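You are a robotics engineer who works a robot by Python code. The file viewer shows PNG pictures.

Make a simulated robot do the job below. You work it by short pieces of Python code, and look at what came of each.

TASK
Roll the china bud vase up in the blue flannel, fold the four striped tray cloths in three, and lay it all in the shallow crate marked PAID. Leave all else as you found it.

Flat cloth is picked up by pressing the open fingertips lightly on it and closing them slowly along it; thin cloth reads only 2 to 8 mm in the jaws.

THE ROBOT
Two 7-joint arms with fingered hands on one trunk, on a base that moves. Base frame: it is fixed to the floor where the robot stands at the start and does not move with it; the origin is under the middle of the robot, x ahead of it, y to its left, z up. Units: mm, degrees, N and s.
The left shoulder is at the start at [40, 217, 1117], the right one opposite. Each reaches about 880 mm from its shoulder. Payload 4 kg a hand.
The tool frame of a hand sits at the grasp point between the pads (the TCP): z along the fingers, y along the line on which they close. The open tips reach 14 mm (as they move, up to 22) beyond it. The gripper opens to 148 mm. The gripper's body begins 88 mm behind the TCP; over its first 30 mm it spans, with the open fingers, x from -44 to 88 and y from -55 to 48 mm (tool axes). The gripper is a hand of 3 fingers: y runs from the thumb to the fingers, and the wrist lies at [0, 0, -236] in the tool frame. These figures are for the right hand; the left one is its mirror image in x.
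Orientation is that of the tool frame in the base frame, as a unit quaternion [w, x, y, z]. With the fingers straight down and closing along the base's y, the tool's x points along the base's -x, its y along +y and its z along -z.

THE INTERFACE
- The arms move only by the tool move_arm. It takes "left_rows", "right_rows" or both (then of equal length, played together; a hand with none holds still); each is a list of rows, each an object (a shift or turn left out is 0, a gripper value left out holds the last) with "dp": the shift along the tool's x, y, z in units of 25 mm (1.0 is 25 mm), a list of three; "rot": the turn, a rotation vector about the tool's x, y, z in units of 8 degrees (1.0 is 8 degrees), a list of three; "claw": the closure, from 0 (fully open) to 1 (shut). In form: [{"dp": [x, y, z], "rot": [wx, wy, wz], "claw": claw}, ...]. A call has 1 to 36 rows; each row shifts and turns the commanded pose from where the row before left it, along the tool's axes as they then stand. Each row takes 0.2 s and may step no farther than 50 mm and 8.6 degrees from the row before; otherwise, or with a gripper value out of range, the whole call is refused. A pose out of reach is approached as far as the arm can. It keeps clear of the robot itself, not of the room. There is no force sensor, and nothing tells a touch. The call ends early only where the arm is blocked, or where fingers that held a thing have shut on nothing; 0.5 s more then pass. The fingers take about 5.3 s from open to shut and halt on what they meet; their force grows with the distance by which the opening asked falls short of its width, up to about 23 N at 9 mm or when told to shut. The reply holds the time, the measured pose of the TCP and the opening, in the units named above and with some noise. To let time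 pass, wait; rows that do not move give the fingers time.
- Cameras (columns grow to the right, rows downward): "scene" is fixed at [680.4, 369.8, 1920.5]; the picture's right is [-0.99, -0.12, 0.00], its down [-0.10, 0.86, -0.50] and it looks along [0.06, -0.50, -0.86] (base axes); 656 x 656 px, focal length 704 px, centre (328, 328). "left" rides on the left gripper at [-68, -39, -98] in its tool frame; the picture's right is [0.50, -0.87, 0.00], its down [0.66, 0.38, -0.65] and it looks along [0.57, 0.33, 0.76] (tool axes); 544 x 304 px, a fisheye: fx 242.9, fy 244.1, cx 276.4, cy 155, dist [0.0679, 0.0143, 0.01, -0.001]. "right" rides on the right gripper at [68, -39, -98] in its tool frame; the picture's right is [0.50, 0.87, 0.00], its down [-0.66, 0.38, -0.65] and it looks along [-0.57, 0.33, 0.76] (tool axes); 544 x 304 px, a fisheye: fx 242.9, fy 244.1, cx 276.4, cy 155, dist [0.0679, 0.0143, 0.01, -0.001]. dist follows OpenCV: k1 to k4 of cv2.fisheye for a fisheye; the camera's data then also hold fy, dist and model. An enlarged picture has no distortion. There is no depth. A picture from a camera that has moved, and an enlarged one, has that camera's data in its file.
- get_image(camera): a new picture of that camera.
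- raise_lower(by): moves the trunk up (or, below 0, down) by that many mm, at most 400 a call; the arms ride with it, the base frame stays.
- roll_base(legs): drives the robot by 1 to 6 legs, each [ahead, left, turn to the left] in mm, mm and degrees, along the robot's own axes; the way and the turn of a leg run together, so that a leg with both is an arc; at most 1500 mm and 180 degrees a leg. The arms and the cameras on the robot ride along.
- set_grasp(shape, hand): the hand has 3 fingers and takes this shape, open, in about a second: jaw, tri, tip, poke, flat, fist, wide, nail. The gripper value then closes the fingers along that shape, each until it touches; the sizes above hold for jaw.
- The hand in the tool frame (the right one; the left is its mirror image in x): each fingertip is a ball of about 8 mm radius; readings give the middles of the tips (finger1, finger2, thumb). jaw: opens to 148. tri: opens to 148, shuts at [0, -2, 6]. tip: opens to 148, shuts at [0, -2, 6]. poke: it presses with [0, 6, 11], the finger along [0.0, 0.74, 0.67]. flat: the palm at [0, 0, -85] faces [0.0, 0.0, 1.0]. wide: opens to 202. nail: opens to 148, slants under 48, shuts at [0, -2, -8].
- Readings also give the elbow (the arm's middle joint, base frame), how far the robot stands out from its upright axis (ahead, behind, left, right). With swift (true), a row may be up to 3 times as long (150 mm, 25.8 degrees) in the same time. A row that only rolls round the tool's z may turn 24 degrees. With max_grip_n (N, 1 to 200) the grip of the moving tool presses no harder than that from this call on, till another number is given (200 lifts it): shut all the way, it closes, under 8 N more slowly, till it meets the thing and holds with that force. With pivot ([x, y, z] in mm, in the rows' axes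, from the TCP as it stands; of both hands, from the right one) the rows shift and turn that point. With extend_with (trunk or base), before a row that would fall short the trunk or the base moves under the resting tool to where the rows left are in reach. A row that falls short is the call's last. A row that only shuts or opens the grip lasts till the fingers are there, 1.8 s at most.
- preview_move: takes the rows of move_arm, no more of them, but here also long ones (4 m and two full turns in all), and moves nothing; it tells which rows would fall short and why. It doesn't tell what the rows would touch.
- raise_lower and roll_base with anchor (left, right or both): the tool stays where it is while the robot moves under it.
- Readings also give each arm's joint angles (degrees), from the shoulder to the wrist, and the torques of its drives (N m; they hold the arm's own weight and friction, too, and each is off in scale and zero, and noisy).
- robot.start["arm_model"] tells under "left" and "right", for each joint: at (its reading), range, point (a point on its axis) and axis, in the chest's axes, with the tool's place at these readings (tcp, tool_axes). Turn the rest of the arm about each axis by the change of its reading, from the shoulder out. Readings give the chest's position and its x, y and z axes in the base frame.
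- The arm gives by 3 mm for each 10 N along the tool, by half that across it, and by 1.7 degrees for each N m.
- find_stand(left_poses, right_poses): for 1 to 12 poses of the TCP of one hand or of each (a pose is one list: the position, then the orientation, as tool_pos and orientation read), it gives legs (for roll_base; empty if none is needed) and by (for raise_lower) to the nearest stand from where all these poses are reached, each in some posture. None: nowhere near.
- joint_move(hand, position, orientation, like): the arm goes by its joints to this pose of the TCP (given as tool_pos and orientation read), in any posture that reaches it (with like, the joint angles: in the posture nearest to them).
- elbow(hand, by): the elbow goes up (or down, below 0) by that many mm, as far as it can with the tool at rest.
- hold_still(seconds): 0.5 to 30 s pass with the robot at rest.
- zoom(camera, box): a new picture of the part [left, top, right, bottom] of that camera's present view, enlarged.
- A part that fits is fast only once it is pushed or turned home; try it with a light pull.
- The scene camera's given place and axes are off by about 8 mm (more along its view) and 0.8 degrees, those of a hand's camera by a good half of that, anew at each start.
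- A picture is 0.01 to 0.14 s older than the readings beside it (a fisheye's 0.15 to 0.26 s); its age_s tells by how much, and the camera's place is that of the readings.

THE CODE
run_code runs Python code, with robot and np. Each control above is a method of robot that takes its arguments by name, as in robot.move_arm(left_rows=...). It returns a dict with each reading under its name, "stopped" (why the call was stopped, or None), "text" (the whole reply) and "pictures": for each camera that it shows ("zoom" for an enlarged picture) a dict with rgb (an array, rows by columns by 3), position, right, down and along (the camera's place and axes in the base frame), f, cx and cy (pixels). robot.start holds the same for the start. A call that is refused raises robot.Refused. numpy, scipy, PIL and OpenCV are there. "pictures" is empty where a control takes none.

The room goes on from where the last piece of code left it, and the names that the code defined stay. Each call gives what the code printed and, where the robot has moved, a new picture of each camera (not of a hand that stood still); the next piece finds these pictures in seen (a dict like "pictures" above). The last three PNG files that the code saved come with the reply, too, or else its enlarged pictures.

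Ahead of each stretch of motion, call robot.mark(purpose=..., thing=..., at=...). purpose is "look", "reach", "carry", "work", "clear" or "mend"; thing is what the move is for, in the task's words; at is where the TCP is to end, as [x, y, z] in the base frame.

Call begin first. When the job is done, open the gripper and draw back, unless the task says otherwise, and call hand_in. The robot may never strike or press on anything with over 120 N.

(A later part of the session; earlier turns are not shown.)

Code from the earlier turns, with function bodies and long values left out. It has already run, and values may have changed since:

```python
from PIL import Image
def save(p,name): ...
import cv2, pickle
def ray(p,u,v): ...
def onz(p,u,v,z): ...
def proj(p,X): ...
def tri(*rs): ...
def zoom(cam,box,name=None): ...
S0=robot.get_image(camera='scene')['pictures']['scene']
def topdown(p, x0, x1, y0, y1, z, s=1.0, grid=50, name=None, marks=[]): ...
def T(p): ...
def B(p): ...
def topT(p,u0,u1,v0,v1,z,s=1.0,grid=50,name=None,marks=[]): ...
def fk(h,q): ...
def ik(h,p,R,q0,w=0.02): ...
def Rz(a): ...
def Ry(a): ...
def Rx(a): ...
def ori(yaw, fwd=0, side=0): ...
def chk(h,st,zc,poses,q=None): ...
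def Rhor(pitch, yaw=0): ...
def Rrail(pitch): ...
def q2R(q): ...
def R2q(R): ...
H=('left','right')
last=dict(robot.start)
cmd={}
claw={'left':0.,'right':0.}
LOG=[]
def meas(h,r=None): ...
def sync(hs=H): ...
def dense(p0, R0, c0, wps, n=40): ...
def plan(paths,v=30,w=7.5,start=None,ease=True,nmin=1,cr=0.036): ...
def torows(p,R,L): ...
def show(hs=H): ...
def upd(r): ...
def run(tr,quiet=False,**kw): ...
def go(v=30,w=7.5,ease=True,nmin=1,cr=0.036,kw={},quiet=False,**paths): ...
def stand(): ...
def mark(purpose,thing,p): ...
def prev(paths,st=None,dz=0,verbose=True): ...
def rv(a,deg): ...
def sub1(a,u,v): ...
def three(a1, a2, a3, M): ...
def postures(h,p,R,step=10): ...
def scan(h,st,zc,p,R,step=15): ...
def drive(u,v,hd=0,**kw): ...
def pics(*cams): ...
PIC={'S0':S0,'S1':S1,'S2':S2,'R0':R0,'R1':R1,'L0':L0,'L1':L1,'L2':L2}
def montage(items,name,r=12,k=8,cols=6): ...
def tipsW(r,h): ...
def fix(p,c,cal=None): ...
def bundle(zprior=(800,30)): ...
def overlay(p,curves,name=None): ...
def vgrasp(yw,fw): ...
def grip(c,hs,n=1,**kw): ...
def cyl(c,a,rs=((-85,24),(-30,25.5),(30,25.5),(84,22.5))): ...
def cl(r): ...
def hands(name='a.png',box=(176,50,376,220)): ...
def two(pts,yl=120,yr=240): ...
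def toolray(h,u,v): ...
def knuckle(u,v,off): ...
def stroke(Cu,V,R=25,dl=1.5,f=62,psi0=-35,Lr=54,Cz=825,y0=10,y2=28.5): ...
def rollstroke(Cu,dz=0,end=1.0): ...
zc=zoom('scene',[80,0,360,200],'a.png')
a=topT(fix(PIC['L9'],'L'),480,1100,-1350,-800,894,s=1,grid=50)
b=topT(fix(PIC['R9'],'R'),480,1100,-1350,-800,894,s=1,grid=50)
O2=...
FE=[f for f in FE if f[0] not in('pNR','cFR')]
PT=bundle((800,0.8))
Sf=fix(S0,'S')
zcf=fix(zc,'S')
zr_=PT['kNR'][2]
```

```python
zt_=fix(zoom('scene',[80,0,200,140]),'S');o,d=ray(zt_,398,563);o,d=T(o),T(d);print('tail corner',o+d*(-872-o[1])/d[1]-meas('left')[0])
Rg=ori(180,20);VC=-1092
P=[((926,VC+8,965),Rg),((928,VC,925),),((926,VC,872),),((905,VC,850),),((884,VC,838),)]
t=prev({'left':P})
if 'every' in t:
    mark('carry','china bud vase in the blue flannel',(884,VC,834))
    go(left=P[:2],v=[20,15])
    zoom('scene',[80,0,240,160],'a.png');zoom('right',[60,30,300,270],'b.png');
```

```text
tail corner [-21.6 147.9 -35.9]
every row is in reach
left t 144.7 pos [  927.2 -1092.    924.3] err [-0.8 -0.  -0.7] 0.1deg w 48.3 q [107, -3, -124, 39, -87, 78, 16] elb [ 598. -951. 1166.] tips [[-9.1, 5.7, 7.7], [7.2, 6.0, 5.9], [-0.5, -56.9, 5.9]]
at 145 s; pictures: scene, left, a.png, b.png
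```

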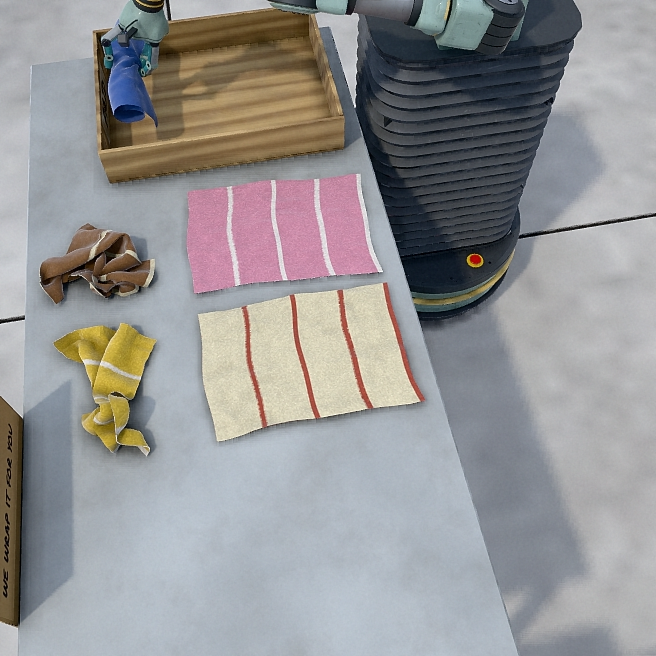

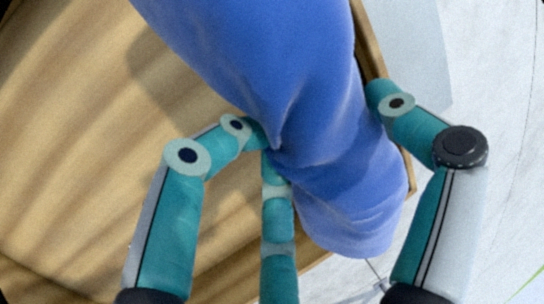

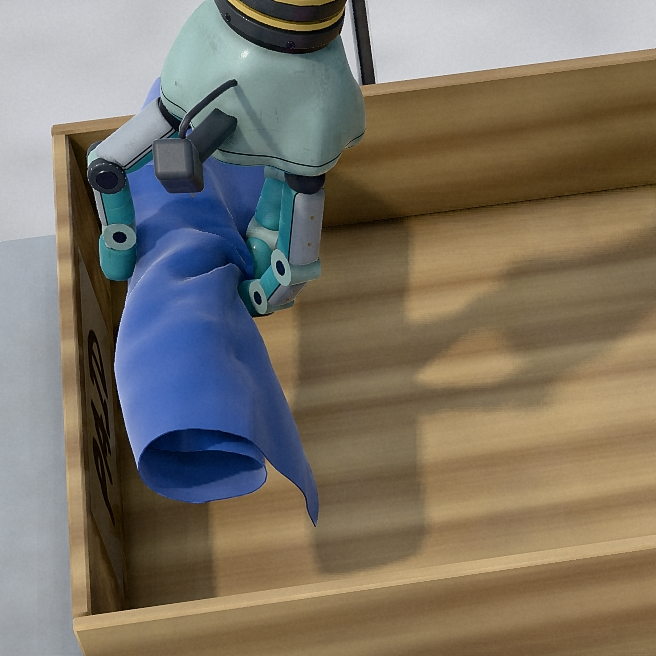

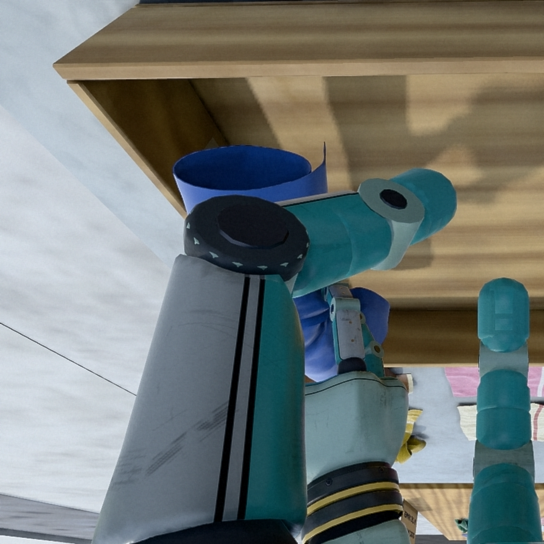

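```python
go(left=[((927,VC,862),),((922,VC,846),),((900,VC,839),),((884,VC,835),)],v=[14,8,8,6])
zoom('scene',[80,0,240,160],'a.png');zoom('right',[100,0,340,240],'b.png');print(last['left_joint torques'])
```

```text
left t 148.6 pos [  883.5 -1091.6   834.4] err [-0.5  0.4 -0.6] 0.2deg w 48.3 q [105, 3, -126, 63, -95, 64, 40] elb [ 604. -910. 1153.] tips [[-9.1, 5.7, 7.7], [7.2, 6.0, 5.9], [-0.5, -56.9, 5.9]]
[21.48, 0.05, 4.54, -3.49, -0.24, -0.34, -0.05]
at 149 s; pictures: scene, left, a.png, b.png
```

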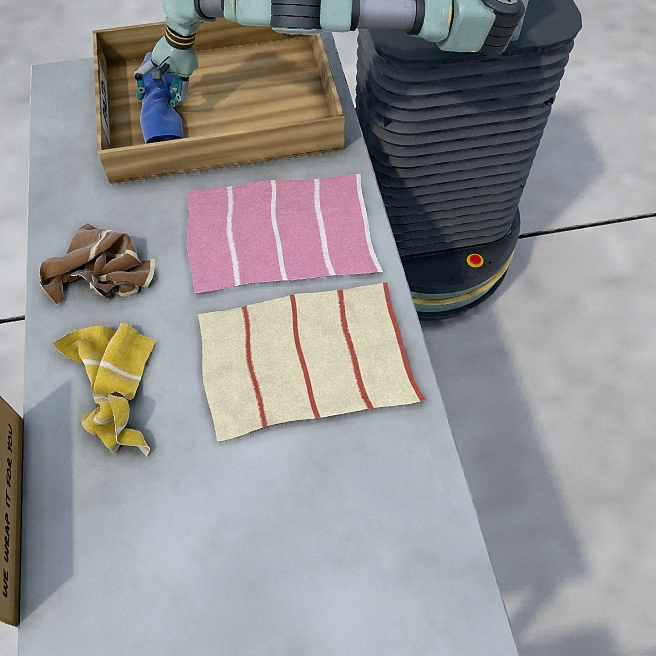

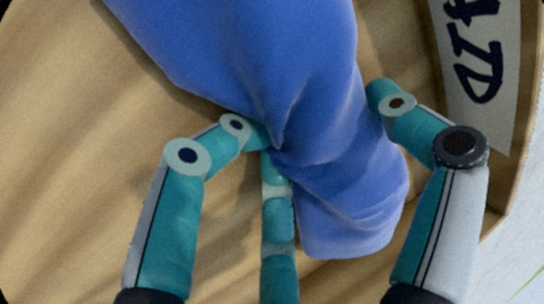

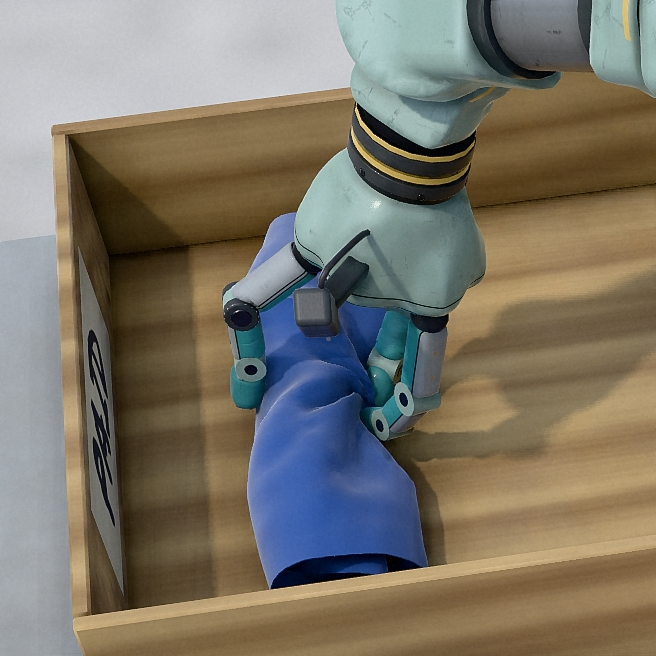

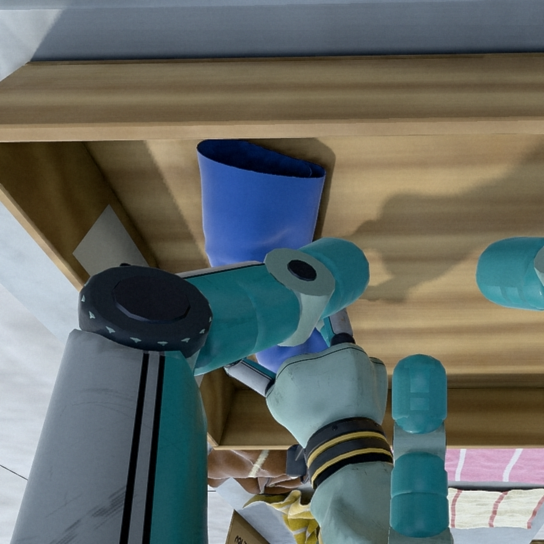

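```python
go(left=[((883,VC,830),)],v=3);print(last['left_joint torques'])
mark('clear','china bud vase in the blue flannel',(880,VC,930))
go(left=[((895,VC,834),None,cl(52)),((897,VC,835),None,cl(66))],cr=0.04,ease=False)
zoom('scene',[80,0,240,160],'a.png');
```

```text
left t 149.7 pos [  882.4 -1091.6   832. ] err [-0.6  0.4  2. ] 0.4deg w 48.6 q [104, 4, -126, 64, -95, 64, 41] elb [ 604. -909. 1152.] tips [[-9.1, 5.7, 7.7], [7.2, 6.0, 5.9], [-0.5, -56.9, 5.9]]
[19.69, 0.76, 3.52, -1.95, 0.07, 0.06, 0.17]
left t 155.2 pos [  896.5 -1091.9   834.9] err [-0.5  0.1 -0.1] 0.3deg w 115.8 q [103, 2, -126, 58, -94, 65, 36] elb [ 606. -919. 1144.] tips [[-57.4, 32.9, 5.9], [56.5, 32.6, 6.6], [-0.4, -65.0, 4.6]]
at 155 s; pictures: scene, left, a.png
```

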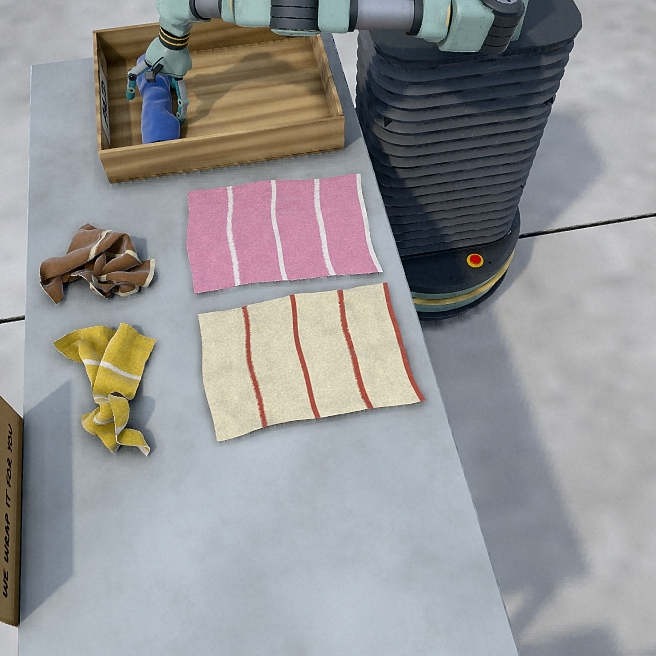

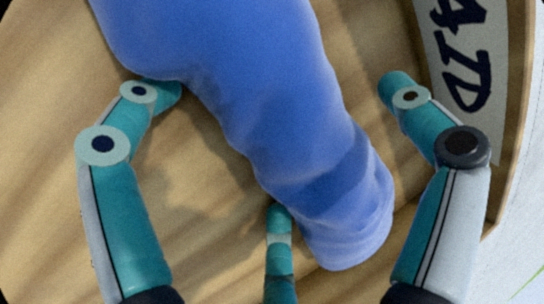

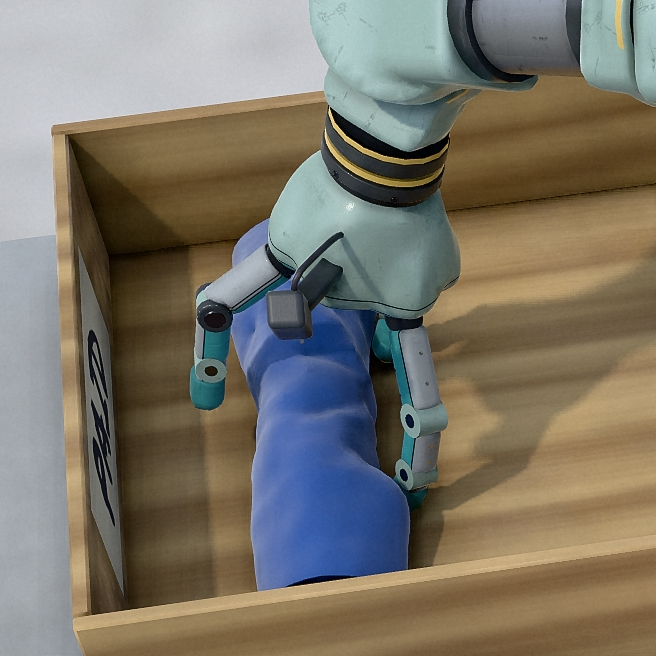

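```python
mark('clear','china bud vase in the blue flannel',(860,VC,935))
go(left=[((889,VC,842),),((880,VC,880),),((858,VC+10,935),)],v=[6,12,20])
zoom('scene',[80,0,240,160],'a.png')
def smap(u0,u1,v0,v1,z=802,s=2.4,name='b.png',grid=20,marks=[]):
    uv=proj(Sf,[B([u,v,z]) for u in(u0,u1) for v in(v0,v1)]);a=np.clip(uv.min(0),0,656);b=np.clip(uv.max(0),0,656)
    p=fix(zoom('scene',[*np.floor(a),*np.ceil(b)]),'S')
    return topT(p,u0,u1,v0,v1,z,s,grid,name,marks)
smap(470,910,-880,-260,s=2);
```

```text
left t 157.6 pos [  857.4 -1081.9   934.6] err [-0.6  0.1 -0.4] 0.3deg w 115.8 q [116, 7, -124, 72, -92, 72, 38] elb [ 581. -885. 1224.] tips [[-57.4, 32.9, 5.9], [56.5, 32.6, 6.6], [-0.4, -65.0, 4.6]]
at 158 s; pictures: scene, left, a.png, b.png
```

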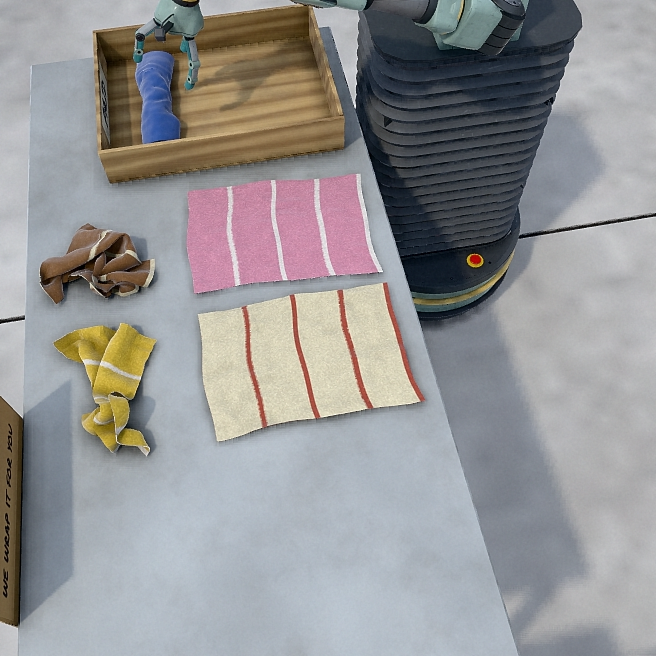

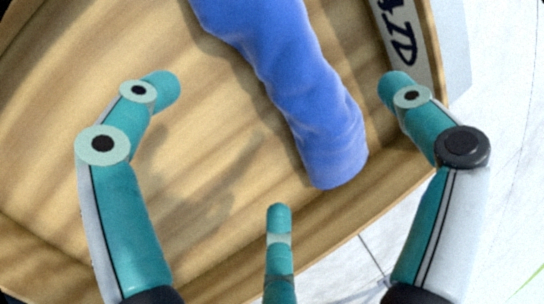

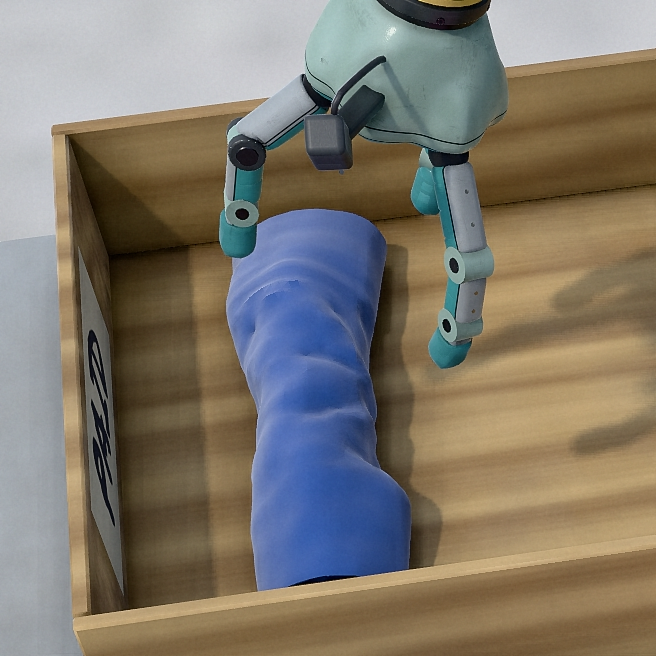

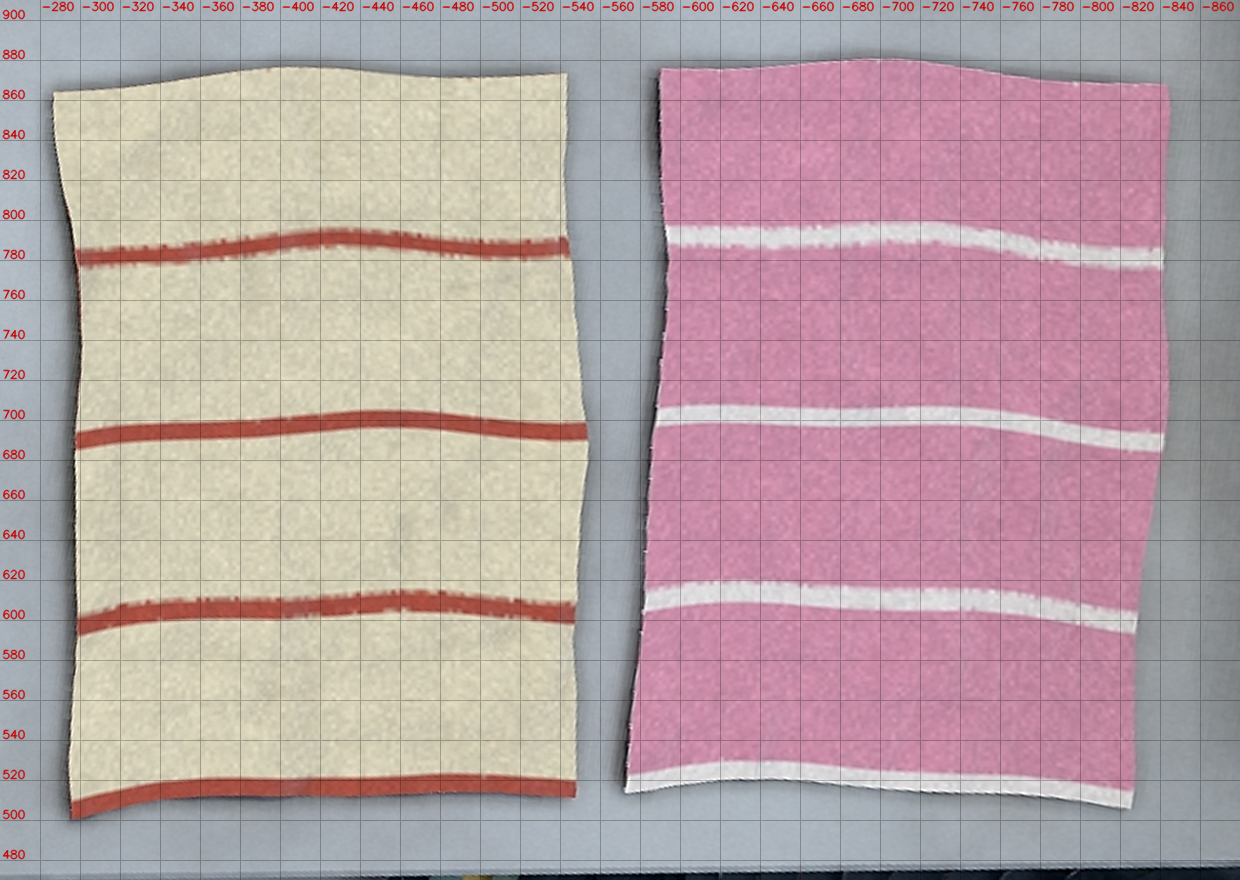

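```python
class Cl:
    def __init__(s,O,ang,L=362): s.O=np.array([*O,0.]);s.a=ang;s.R=Rz(ang);s.L=L
    def p(s,a,b,z): return s.O+s.R@np.array([a,b,z])
    def ori(s,h,yaw,f=0,side=0): return s.R@ori(yaw if h=='left' else 360-yaw,f,side if h=='left' else -side)
    def two(s,pts,b=None):
        # pts: (a,b,z,yaw_left,fwd,r or None)
        return {h:[(s.p(a,sg*bb,z),s.ori(h,yw,f),None if r is None else cl(r)) for a,bb,z,yw,f,r in pts] for h,sg in(('left',1),('right',-1))}
C=Cl((513,-699.5),-2.4)
mark('reach','pink striped tray cloth',C.p(2,92,830))
drive(205,-708)
P=C.two([(120,120,900,140,8,36),(2,92,832,120,0,27)])
P['right'][0]=(C.p(110,-130,930),ori(205),cl(27))
t=prev(P)
if 'every' in t:
    go(**P,v=[40,25],cr=0.04)
def hmap(u0,u1,vl,vr,z=802,name='a.png',s=4,half=75):
    L,R=pics('left','right');marks=[T(x) for h in H for x in tipsW(last,h)]
    a=topT(fix(L,'L'),u0,u1,vl-half,vl+half,z,s=s,grid=20,marks=marks);b=topT(fix(R,'R'),u0,u1,vr-half,vr+half,z,s=s,grid=20,marks=marks);Image.fromarray(np.hstack([a,b])).save(name)
hmap(470,590,-607,-791)
```

```text
stand [ 203.6 -709.2   -0.1] [720.0, 280.0, 310.0, 450.0]
every row is in reach
left t 165.2 pos [ 519.  -606.2  831.6] err [ 0.1  1.5 -0.4] 0.2deg w 36.8 q [119, 21, -126, 139, -106, 63, 29] elb [ 559. -383. 1233.] tips [[-22.6, 13.4, 5.2], [23.2, 12.0, 5.4], [0.4, -27.0, 6.4]]
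right t 165.2 pos [ 511.  -789.9  832. ] err [-0.2  1.6  0. ] 0.4deg w 35.7 q [102, 24, -105, 139, -117, 90, 29] elb [  586. -1047.  1139.] tips [[23.0, 12.6, 6.0], [-22.7, 13.3, 6.2], [0.3, -26.1, 5.5]]
at 165 s; pictures: scene, right, left, a.png
```

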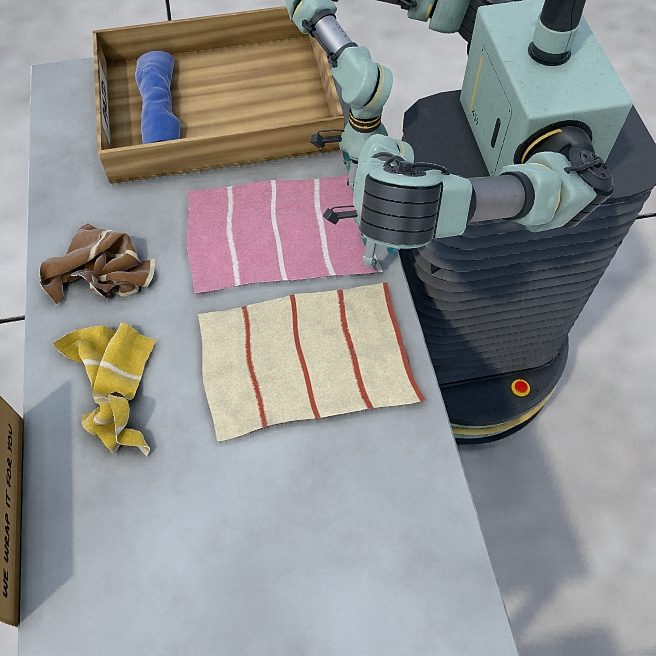

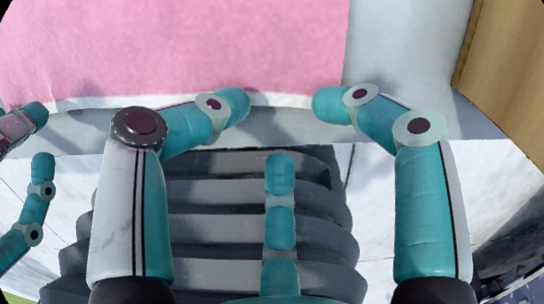

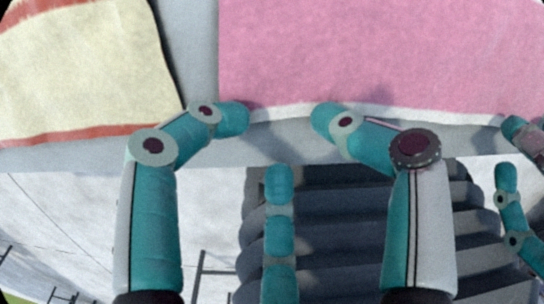

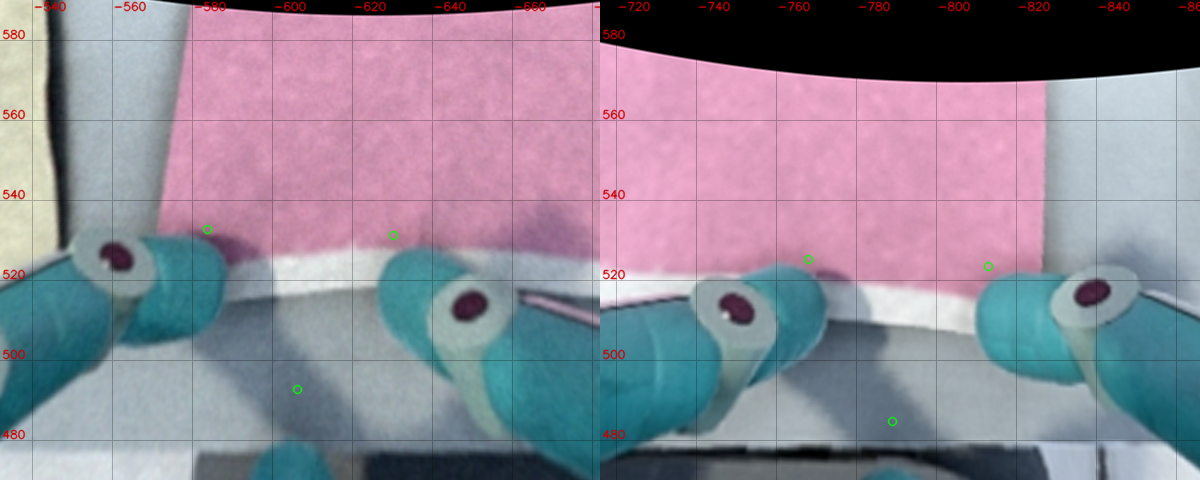

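```python
mark('reach','pink striped tray cloth',C.p(9,85,814))
go(**C.two([(2,91,813.5,120,0,27)]),v=7)
e=[meas(h)[0][2]-cmd[h][0][2] for h in H];print(e)
if min(e)>0.6:
    go(**C.two([(9,84,813.5,120,0,8)]),cr=0.03,ease=False,kw=dict(max_grip_n=200))
hands('a.png')
```

```text
left t 166.8 pos [ 519.6 -607.2  815.6] err [0.8 1.4 2.1] 0.3deg w 37.4 q [117, 20, -128, 139, -110, 63, 32] elb [ 567. -387. 1219.] tips [[-22.6, 13.4, 5.2], [23.2, 12.0, 5.4], [0.4, -27.0, 6.4]]
right t 166.8 pos [ 511.6 -788.5  815.6] err [0.4 2.  2.1] 0.4deg w 37.4 q [100, 23, -107, 138, -120, 90, 30] elb [  589. -1044.  1127.] tips [[23.0, 12.6, 6.0], [-22.7, 13.3, 6.2], [0.3, -26.1, 5.5]]
[np.float64(2.1000000000000227), np.float64(2.1000000000000227)]
left t 169.2 pos [ 526.  -614.9  816.5] err [0.5 1.1 3. ] 0.2deg w 0.0 q [116, 20, -127, 137, -108, 63, 30] elb [ 568. -393. 1219.] tips [[-6.4, 3.9, 6.9], [5.8, 4.3, 6.7], [-0.2, -6.7, 6.0]]
right t 169.2 pos [ 518.5 -782.   814. ] err [-0.   1.8  0.5] 0.4deg w 14.7 q [99, 23, -107, 136, -120, 90, 29] elb [  590. -1038.  1126.] tips [[5.6, 3.6, 0.6], [-5.3, 2.9, 1.1], [-0.7, -8.9, 4.0]]
at 169 s; pictures: scene, right, left, a.png
```

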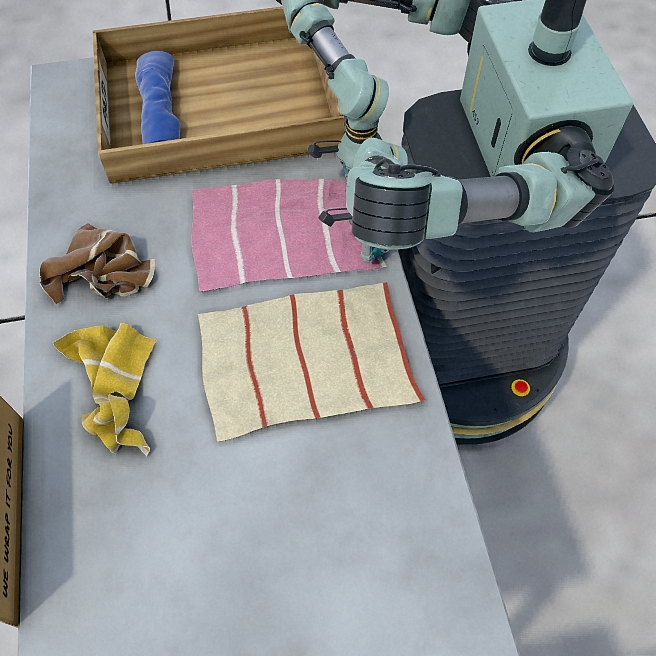

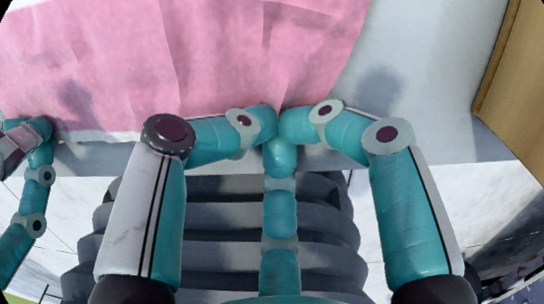

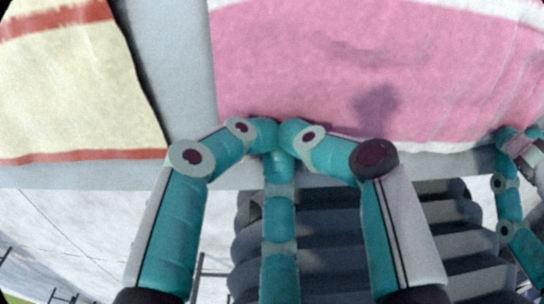

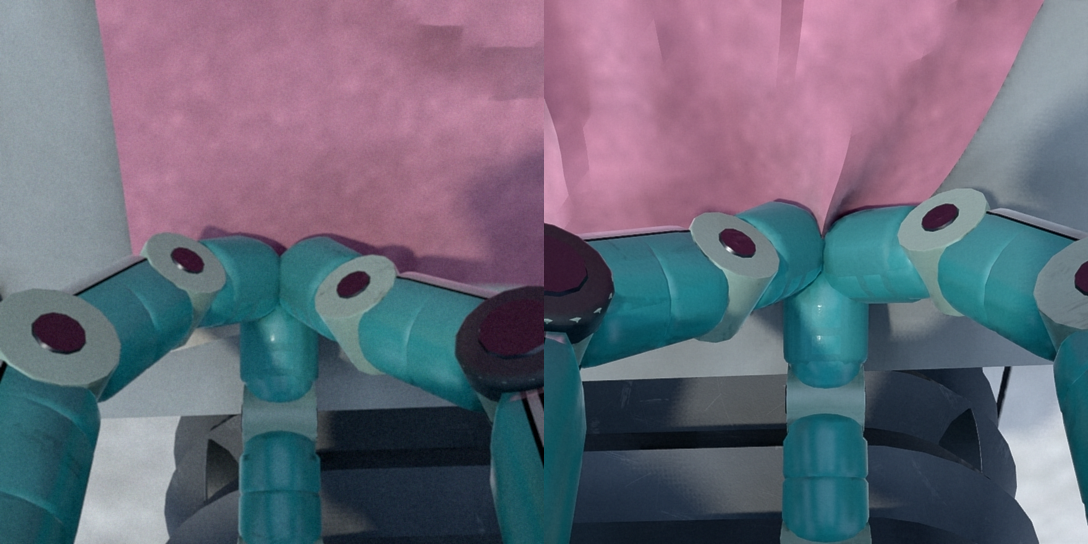

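```python
mark('mend','pink striped tray cloth',(510,-618,814))
go(left=[((522,-615,822),None,cl(16)),((510,-619,822),None,cl(38))],v=8,cr=0.04,quiet=True)
hmap(470,590,-612,-791)
```

```text
at 172 s; pictures: scene, left, a.png
```

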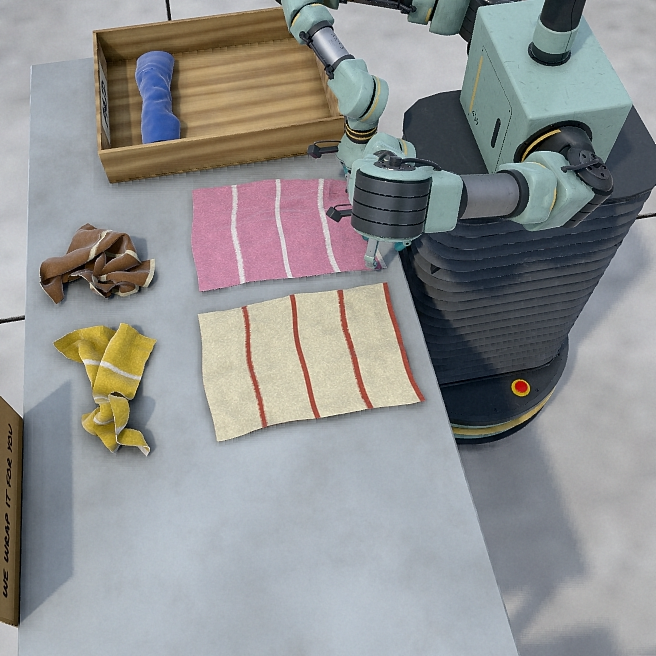

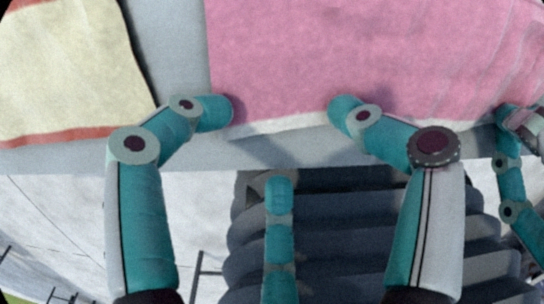

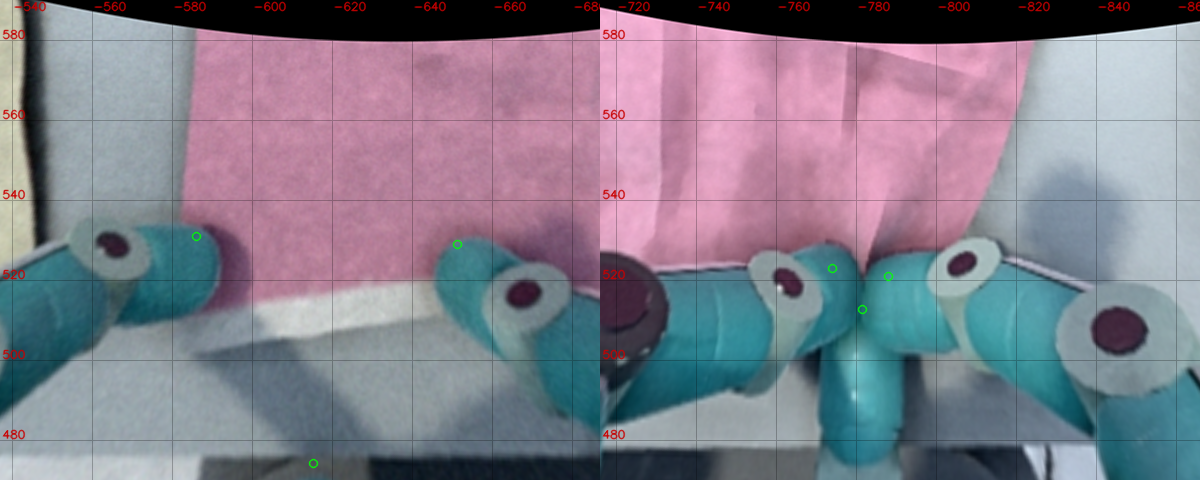

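```python
go(left=[((504,-626,820),),((504,-626,813),)],v=6)
go(left=[((517,-630,813),None,1)],cr=0.03,ease=False)
hands('a.png')
```

```text
left t 173.3 pos [ 505.2 -624.7  815.1] err [1.2 1.3 2.1] 0.1deg w 60.5 q [116, 17, -126, 140, -111, 63, 37] elb [ 573. -411. 1218.] tips [[-32.6, 19.0, 4.7], [33.3, 18.9, 6.1], [0.3, -38.2, 6.2]]
left t 178.8 pos [ 517.3 -628.2  812.6] err [ 0.3  1.8 -0.4] 0.3deg w 12.2 q [116, 17, -126, 137, -109, 63, 34] elb [ 574. -410. 1216.] tips [[-5.0, 2.6, 2.0], [4.8, 2.5, 0.9], [-0.5, -7.2, 2.2]]
at 179 s; pictures: scene, left, a.png
```

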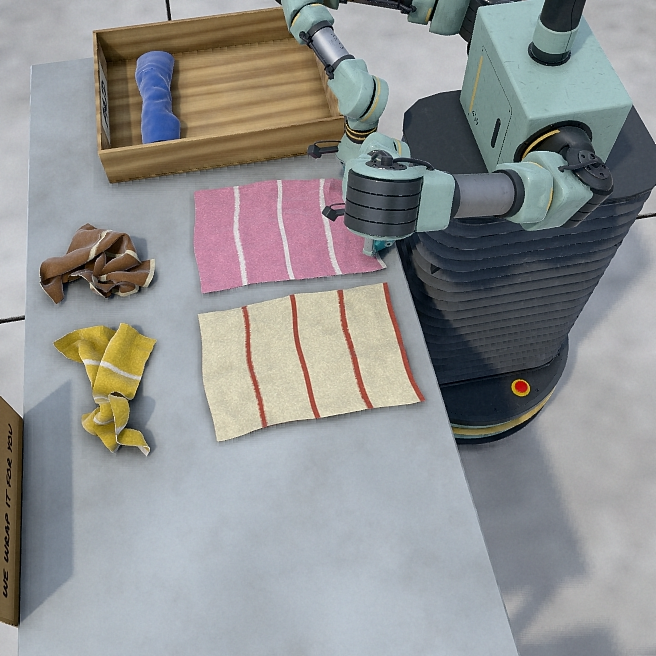

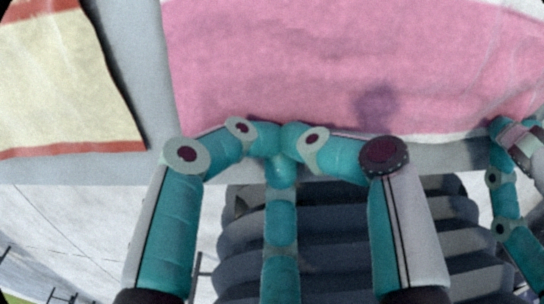

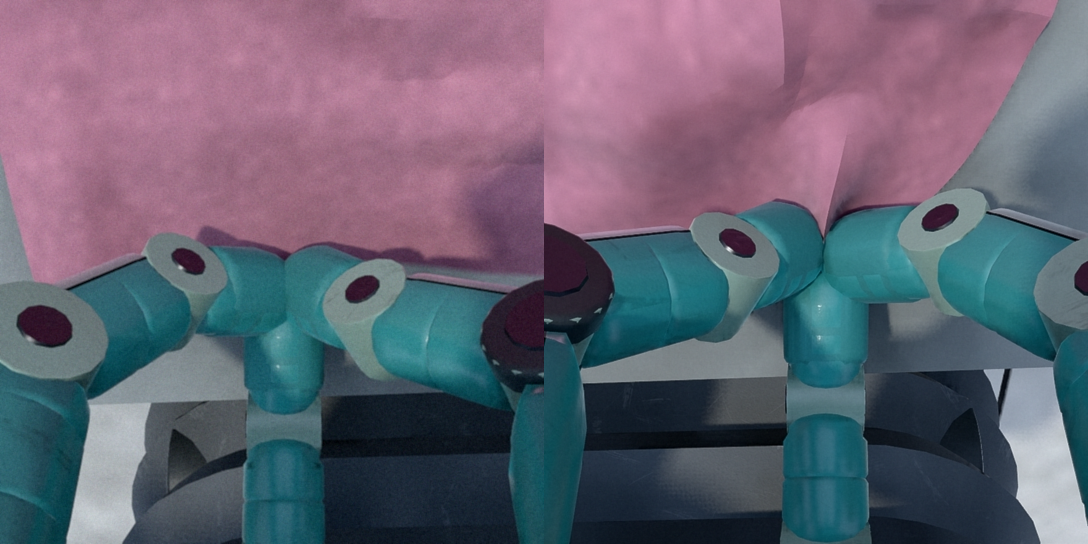

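```python
a=zoom('right',[0,70,130,200]);b=zoom('left',[430,70,544,184]);Image.fromarray(np.hstack([a['rgb'],b['rgb']]).astype('uint8')).save('a.png')
zoom('scene',[290,160,420,290],'b.png');print(LOG[-1]['text'])
```

```text
time: 178.8
left_tool_pos: [676.0, -453.1, 812.6]
left_orientation: [-0.002, -0.377, 0.926, -0.002]
left_grip_width: 12.2
left_shape: jaw
left_fingertips: [[-5.0, 2.6, 2.0], [4.8, 2.5, 0.9], [-0.5, -7.2, 2.2]]
left_joint angles: [115.6, 16.7, -125.7, 137.1, -109.1, 62.6, 33.9]
left_joint torques: [14.84, -0.22, 3.61, -1.22, 0.05, 0.03, -0.07]
left_elbow: [668.0, -228.0, 1216.0]
right_tool_pos: [721.6, -599.6, 813.6]
right_orientation: [0.003, 0.991, -0.137, 0.001]
right_grip_width: 14.3
right_shape: jaw
right_fingertips: [[5.3, 4.1, 2.1], [-5.3, 2.9, 1.1], [-0.7, -8.9, 4.0]]
right_joint angles: [99.3, 22.6, -106.5, 136.1, -119.8, 89.7, 28.8]
right_joint torques: [13.31, -0.44, 5.26, 0.48, 0.09, 0.24, 0.25]
right_elbow: [864.0, -825.0, 1125.0]
left joints allow a turn about the tool's z of: [210.0, -190.0]
trunk travel left (down, up): [-247.0, 259.0]
robot x, y, heading: [398.7, -620.5, 16.6]
stands out: [450.0, 280.0, 380.0, 400.0]
chest position: [404.5, -619.3, 1076.5]
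chest axes: [[0.9572, 0.2893, -0.0041], [-0.2893, 0.9572, 0.0], [0.0039, 0.0011, 1.0]]
at 179 s; pictures: a.png, b.png
```

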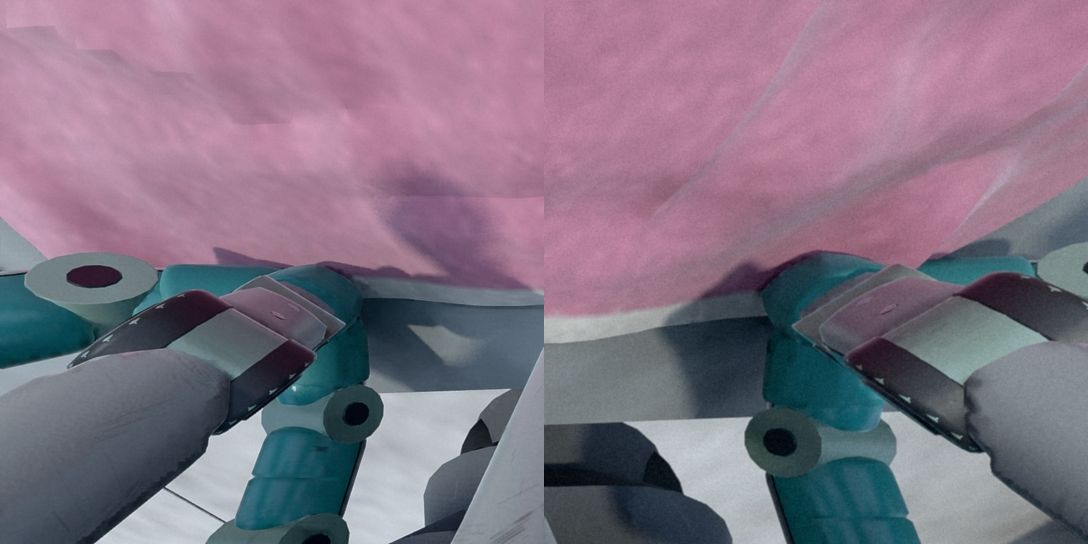

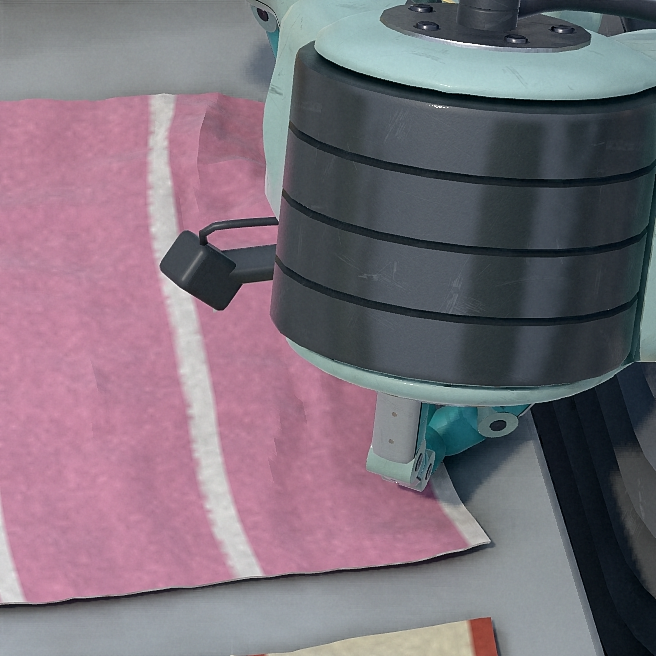

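```python
mark('work','pink striped tray cloth',(735,-630,826))
pl,pr=cmd['left'][0],cmd['right'][0]
go(left=[(pl+[4,0,20],)],right=[(pr+[4,0,20],)],v=6)
hands('a.png',(126,0,426,250))
```

```text
STOPPED stopped in row 5 (left hand): the held thing left the tool; the commanded pose is now the measured one
time: 180.1
left_tool_pos: [680.7, -451.8, 831.7]
left_orientation: [-0.001, -0.377, 0.926, -0.001]
left_grip_width: 0.0
left_shape: jaw
left_fingertips: [[-6.0, 4.1, 6.4], [6.4, 4.1, 6.7], [-0.5, -7.6, 7.1]]
left_joint angles: [118.1, 17.8, -124.0, 136.5, -104.6, 63.5, 30.0]
left_joint torques: [14.92, 0.05, 4.99, -1.3, 0.12, 0.07, -0.06]
left_elbow: [658.0, -224.0, 1230.0]
right_tool_pos: [725.6, -599.1, 832.5]
right_orientation: [0.003, 0.991, -0.137, 0.001]
right_grip_width: 14.3
right_shape: jaw
right_fingertips: [[5.3, 4.1, 2.1], [-5.3, 2.9, 1.1], [-0.7, -8.9, 4.0]]
right_joint angles: [
left t 180.1 pos [ 522.2 -628.4  831.7] err [ 1.2  1.6 -1.3] 0.2deg w 0.0 q [118, 18, -124, 136, -105, 64, 30] elb [ 566. -404. 1230.] tips [[-6.0, 4.1, 6.4], [6.4, 4.1, 6.7], [-0.5, -7.6, 7.1]]
right t 180.1 pos [ 522.8 -782.3  832.5] err [ 0.4  1.5 -1. ] 0.4deg w 14.3 q [102, 23, -104, 136, -116, 91, 27] elb [  587. -1043.  1139.] tips [[5.3, 4.1, 2.1], [-5.3, 2.9, 1.1], [-0.7, -8.9, 4.0]]
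Traceback (most recent call last):
  File "code63", line 3, in <module>
    go(left=[(pl+[4,0,20],)],right=[(pr+[4,0,20],)],v=6)
    ~~^^^^^^^^^^^^^^^^^^^^^^^^^^^^^^^^^^^^^^^^^^^^^^^^^^
  File "code9", line 70, in go
    def go(v=30,w=7.5,ease=True,nmin=1,cr=0.036,kw={},quiet=False,**paths): return run(plan(paths,v,w,ease=ease,nmin=nmin,cr=cr),quiet,**kw)
                                                                                   ~~~^^^^^^^^^^^^^^^^^^^^^^^^^^^^^^^^^^^^^^^^^^^^^^^^^^^^^^
  File "code9", line 67, in run
    show(list(tr));raise RuntimeError('stopped')
                   ^^^^^^^^^^^^^^^^^^^^^^^^^^^^^
RuntimeError: stopped
at 180 s; pictures: scene, right, left
```

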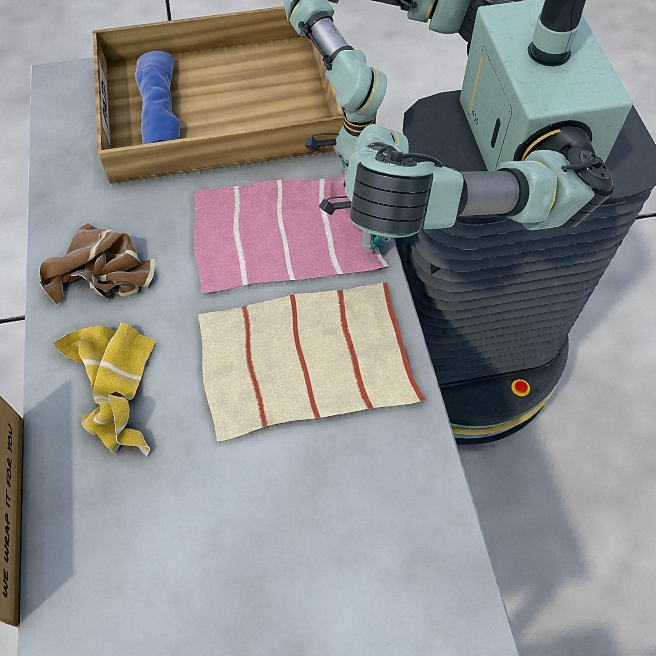

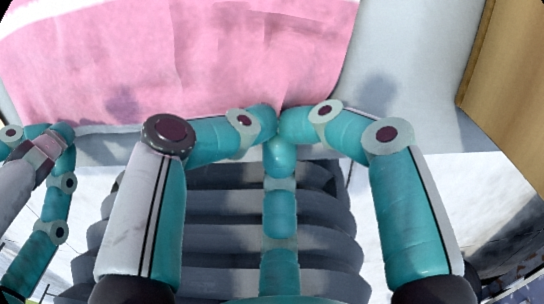

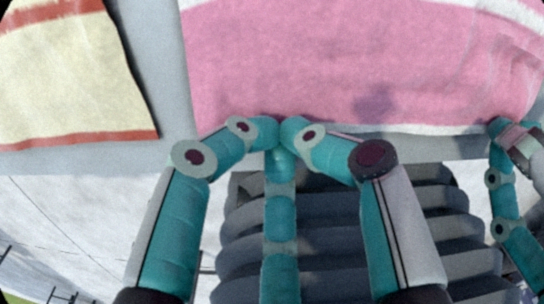

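```python
sync();claw['left']=1;claw['right']=1
smap(470,910,-880,-540,s=2,name='b.png')
hmap(470,590,-612,-791)
```

```text
at 180 s; pictures: b.png, a.png
```

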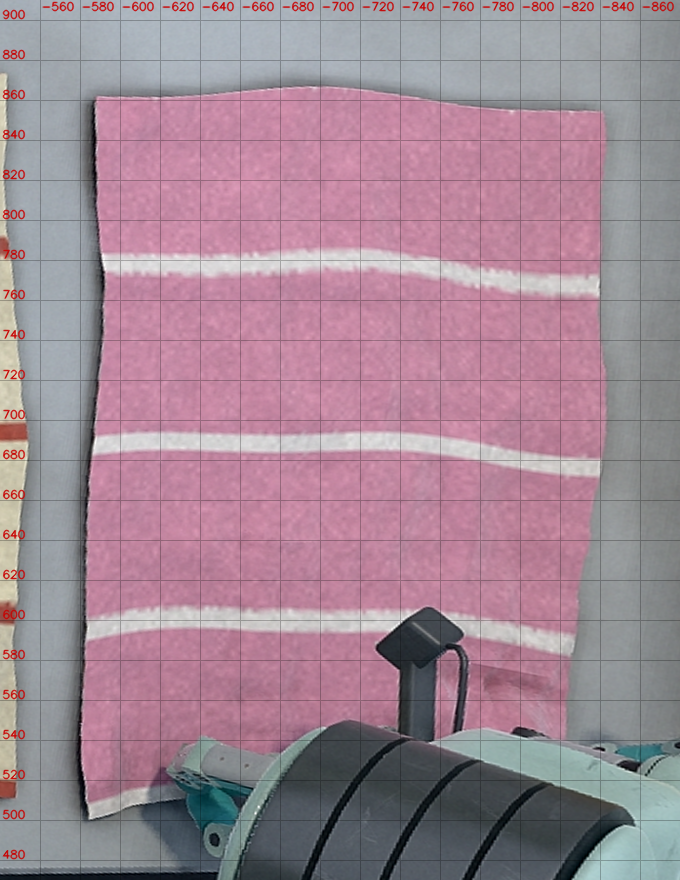

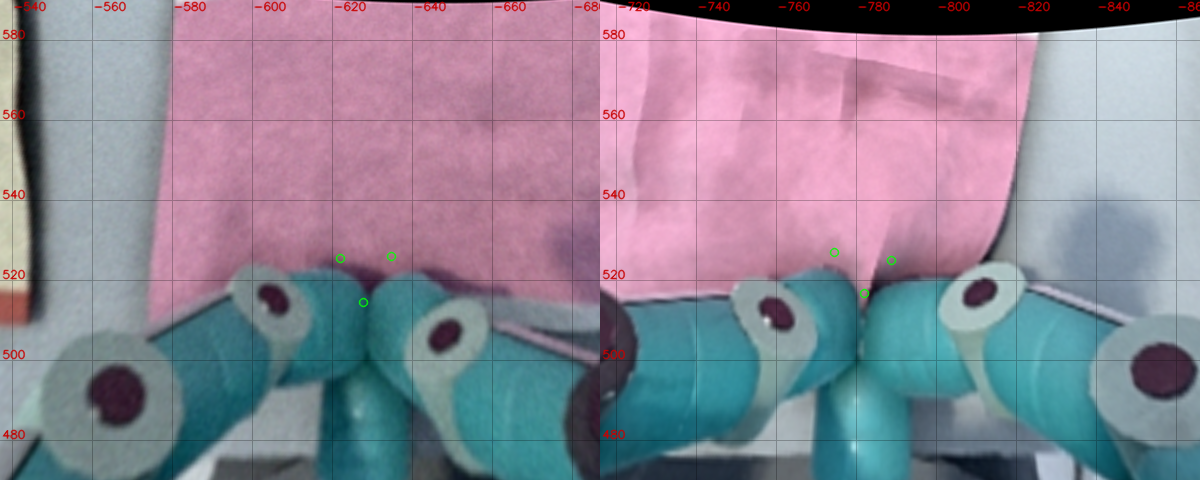

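```python
mark('mend','pink striped tray cloth',(547,-624,814))
go(left=[((538,-617,828),ori(75),cl(37)),((538,-617,814),)],v=[10,6],cr=0.045)
hmap(470,610,-612,-791,name='c.png')
go(left=[((543,-622,814),None,cl(22))],cr=0.03,ease=False)
hands('a.png',(126,0,426,250))
```

```text
left t 183.4 pos [ 537.8 -616.8  815.4] err [-0.2  0.2  1.4] 0.1deg w 58.1 q [119, 18, -130, 134, -105, 58, -14] elb [ 565. -403. 1232.] tips [[-31.8, 18.6, 6.7], [32.4, 18.1, 6.1], [-0.3, -37.2, 6.2]]
left t 185.4 pos [ 543.1 -622.2  815.7] err [ 0.1 -0.2  1.7] 0.2deg w 32.2 q [119, 17, -130, 133, -104, 58, -15] elb [ 567. -408. 1231.] tips [[-19.0, 11.4, 5.8], [18.9, 10.8, 5.3], [-0.7, -26.4, 5.8]]
at 186 s; pictures: scene, left, c.png, a.png
```

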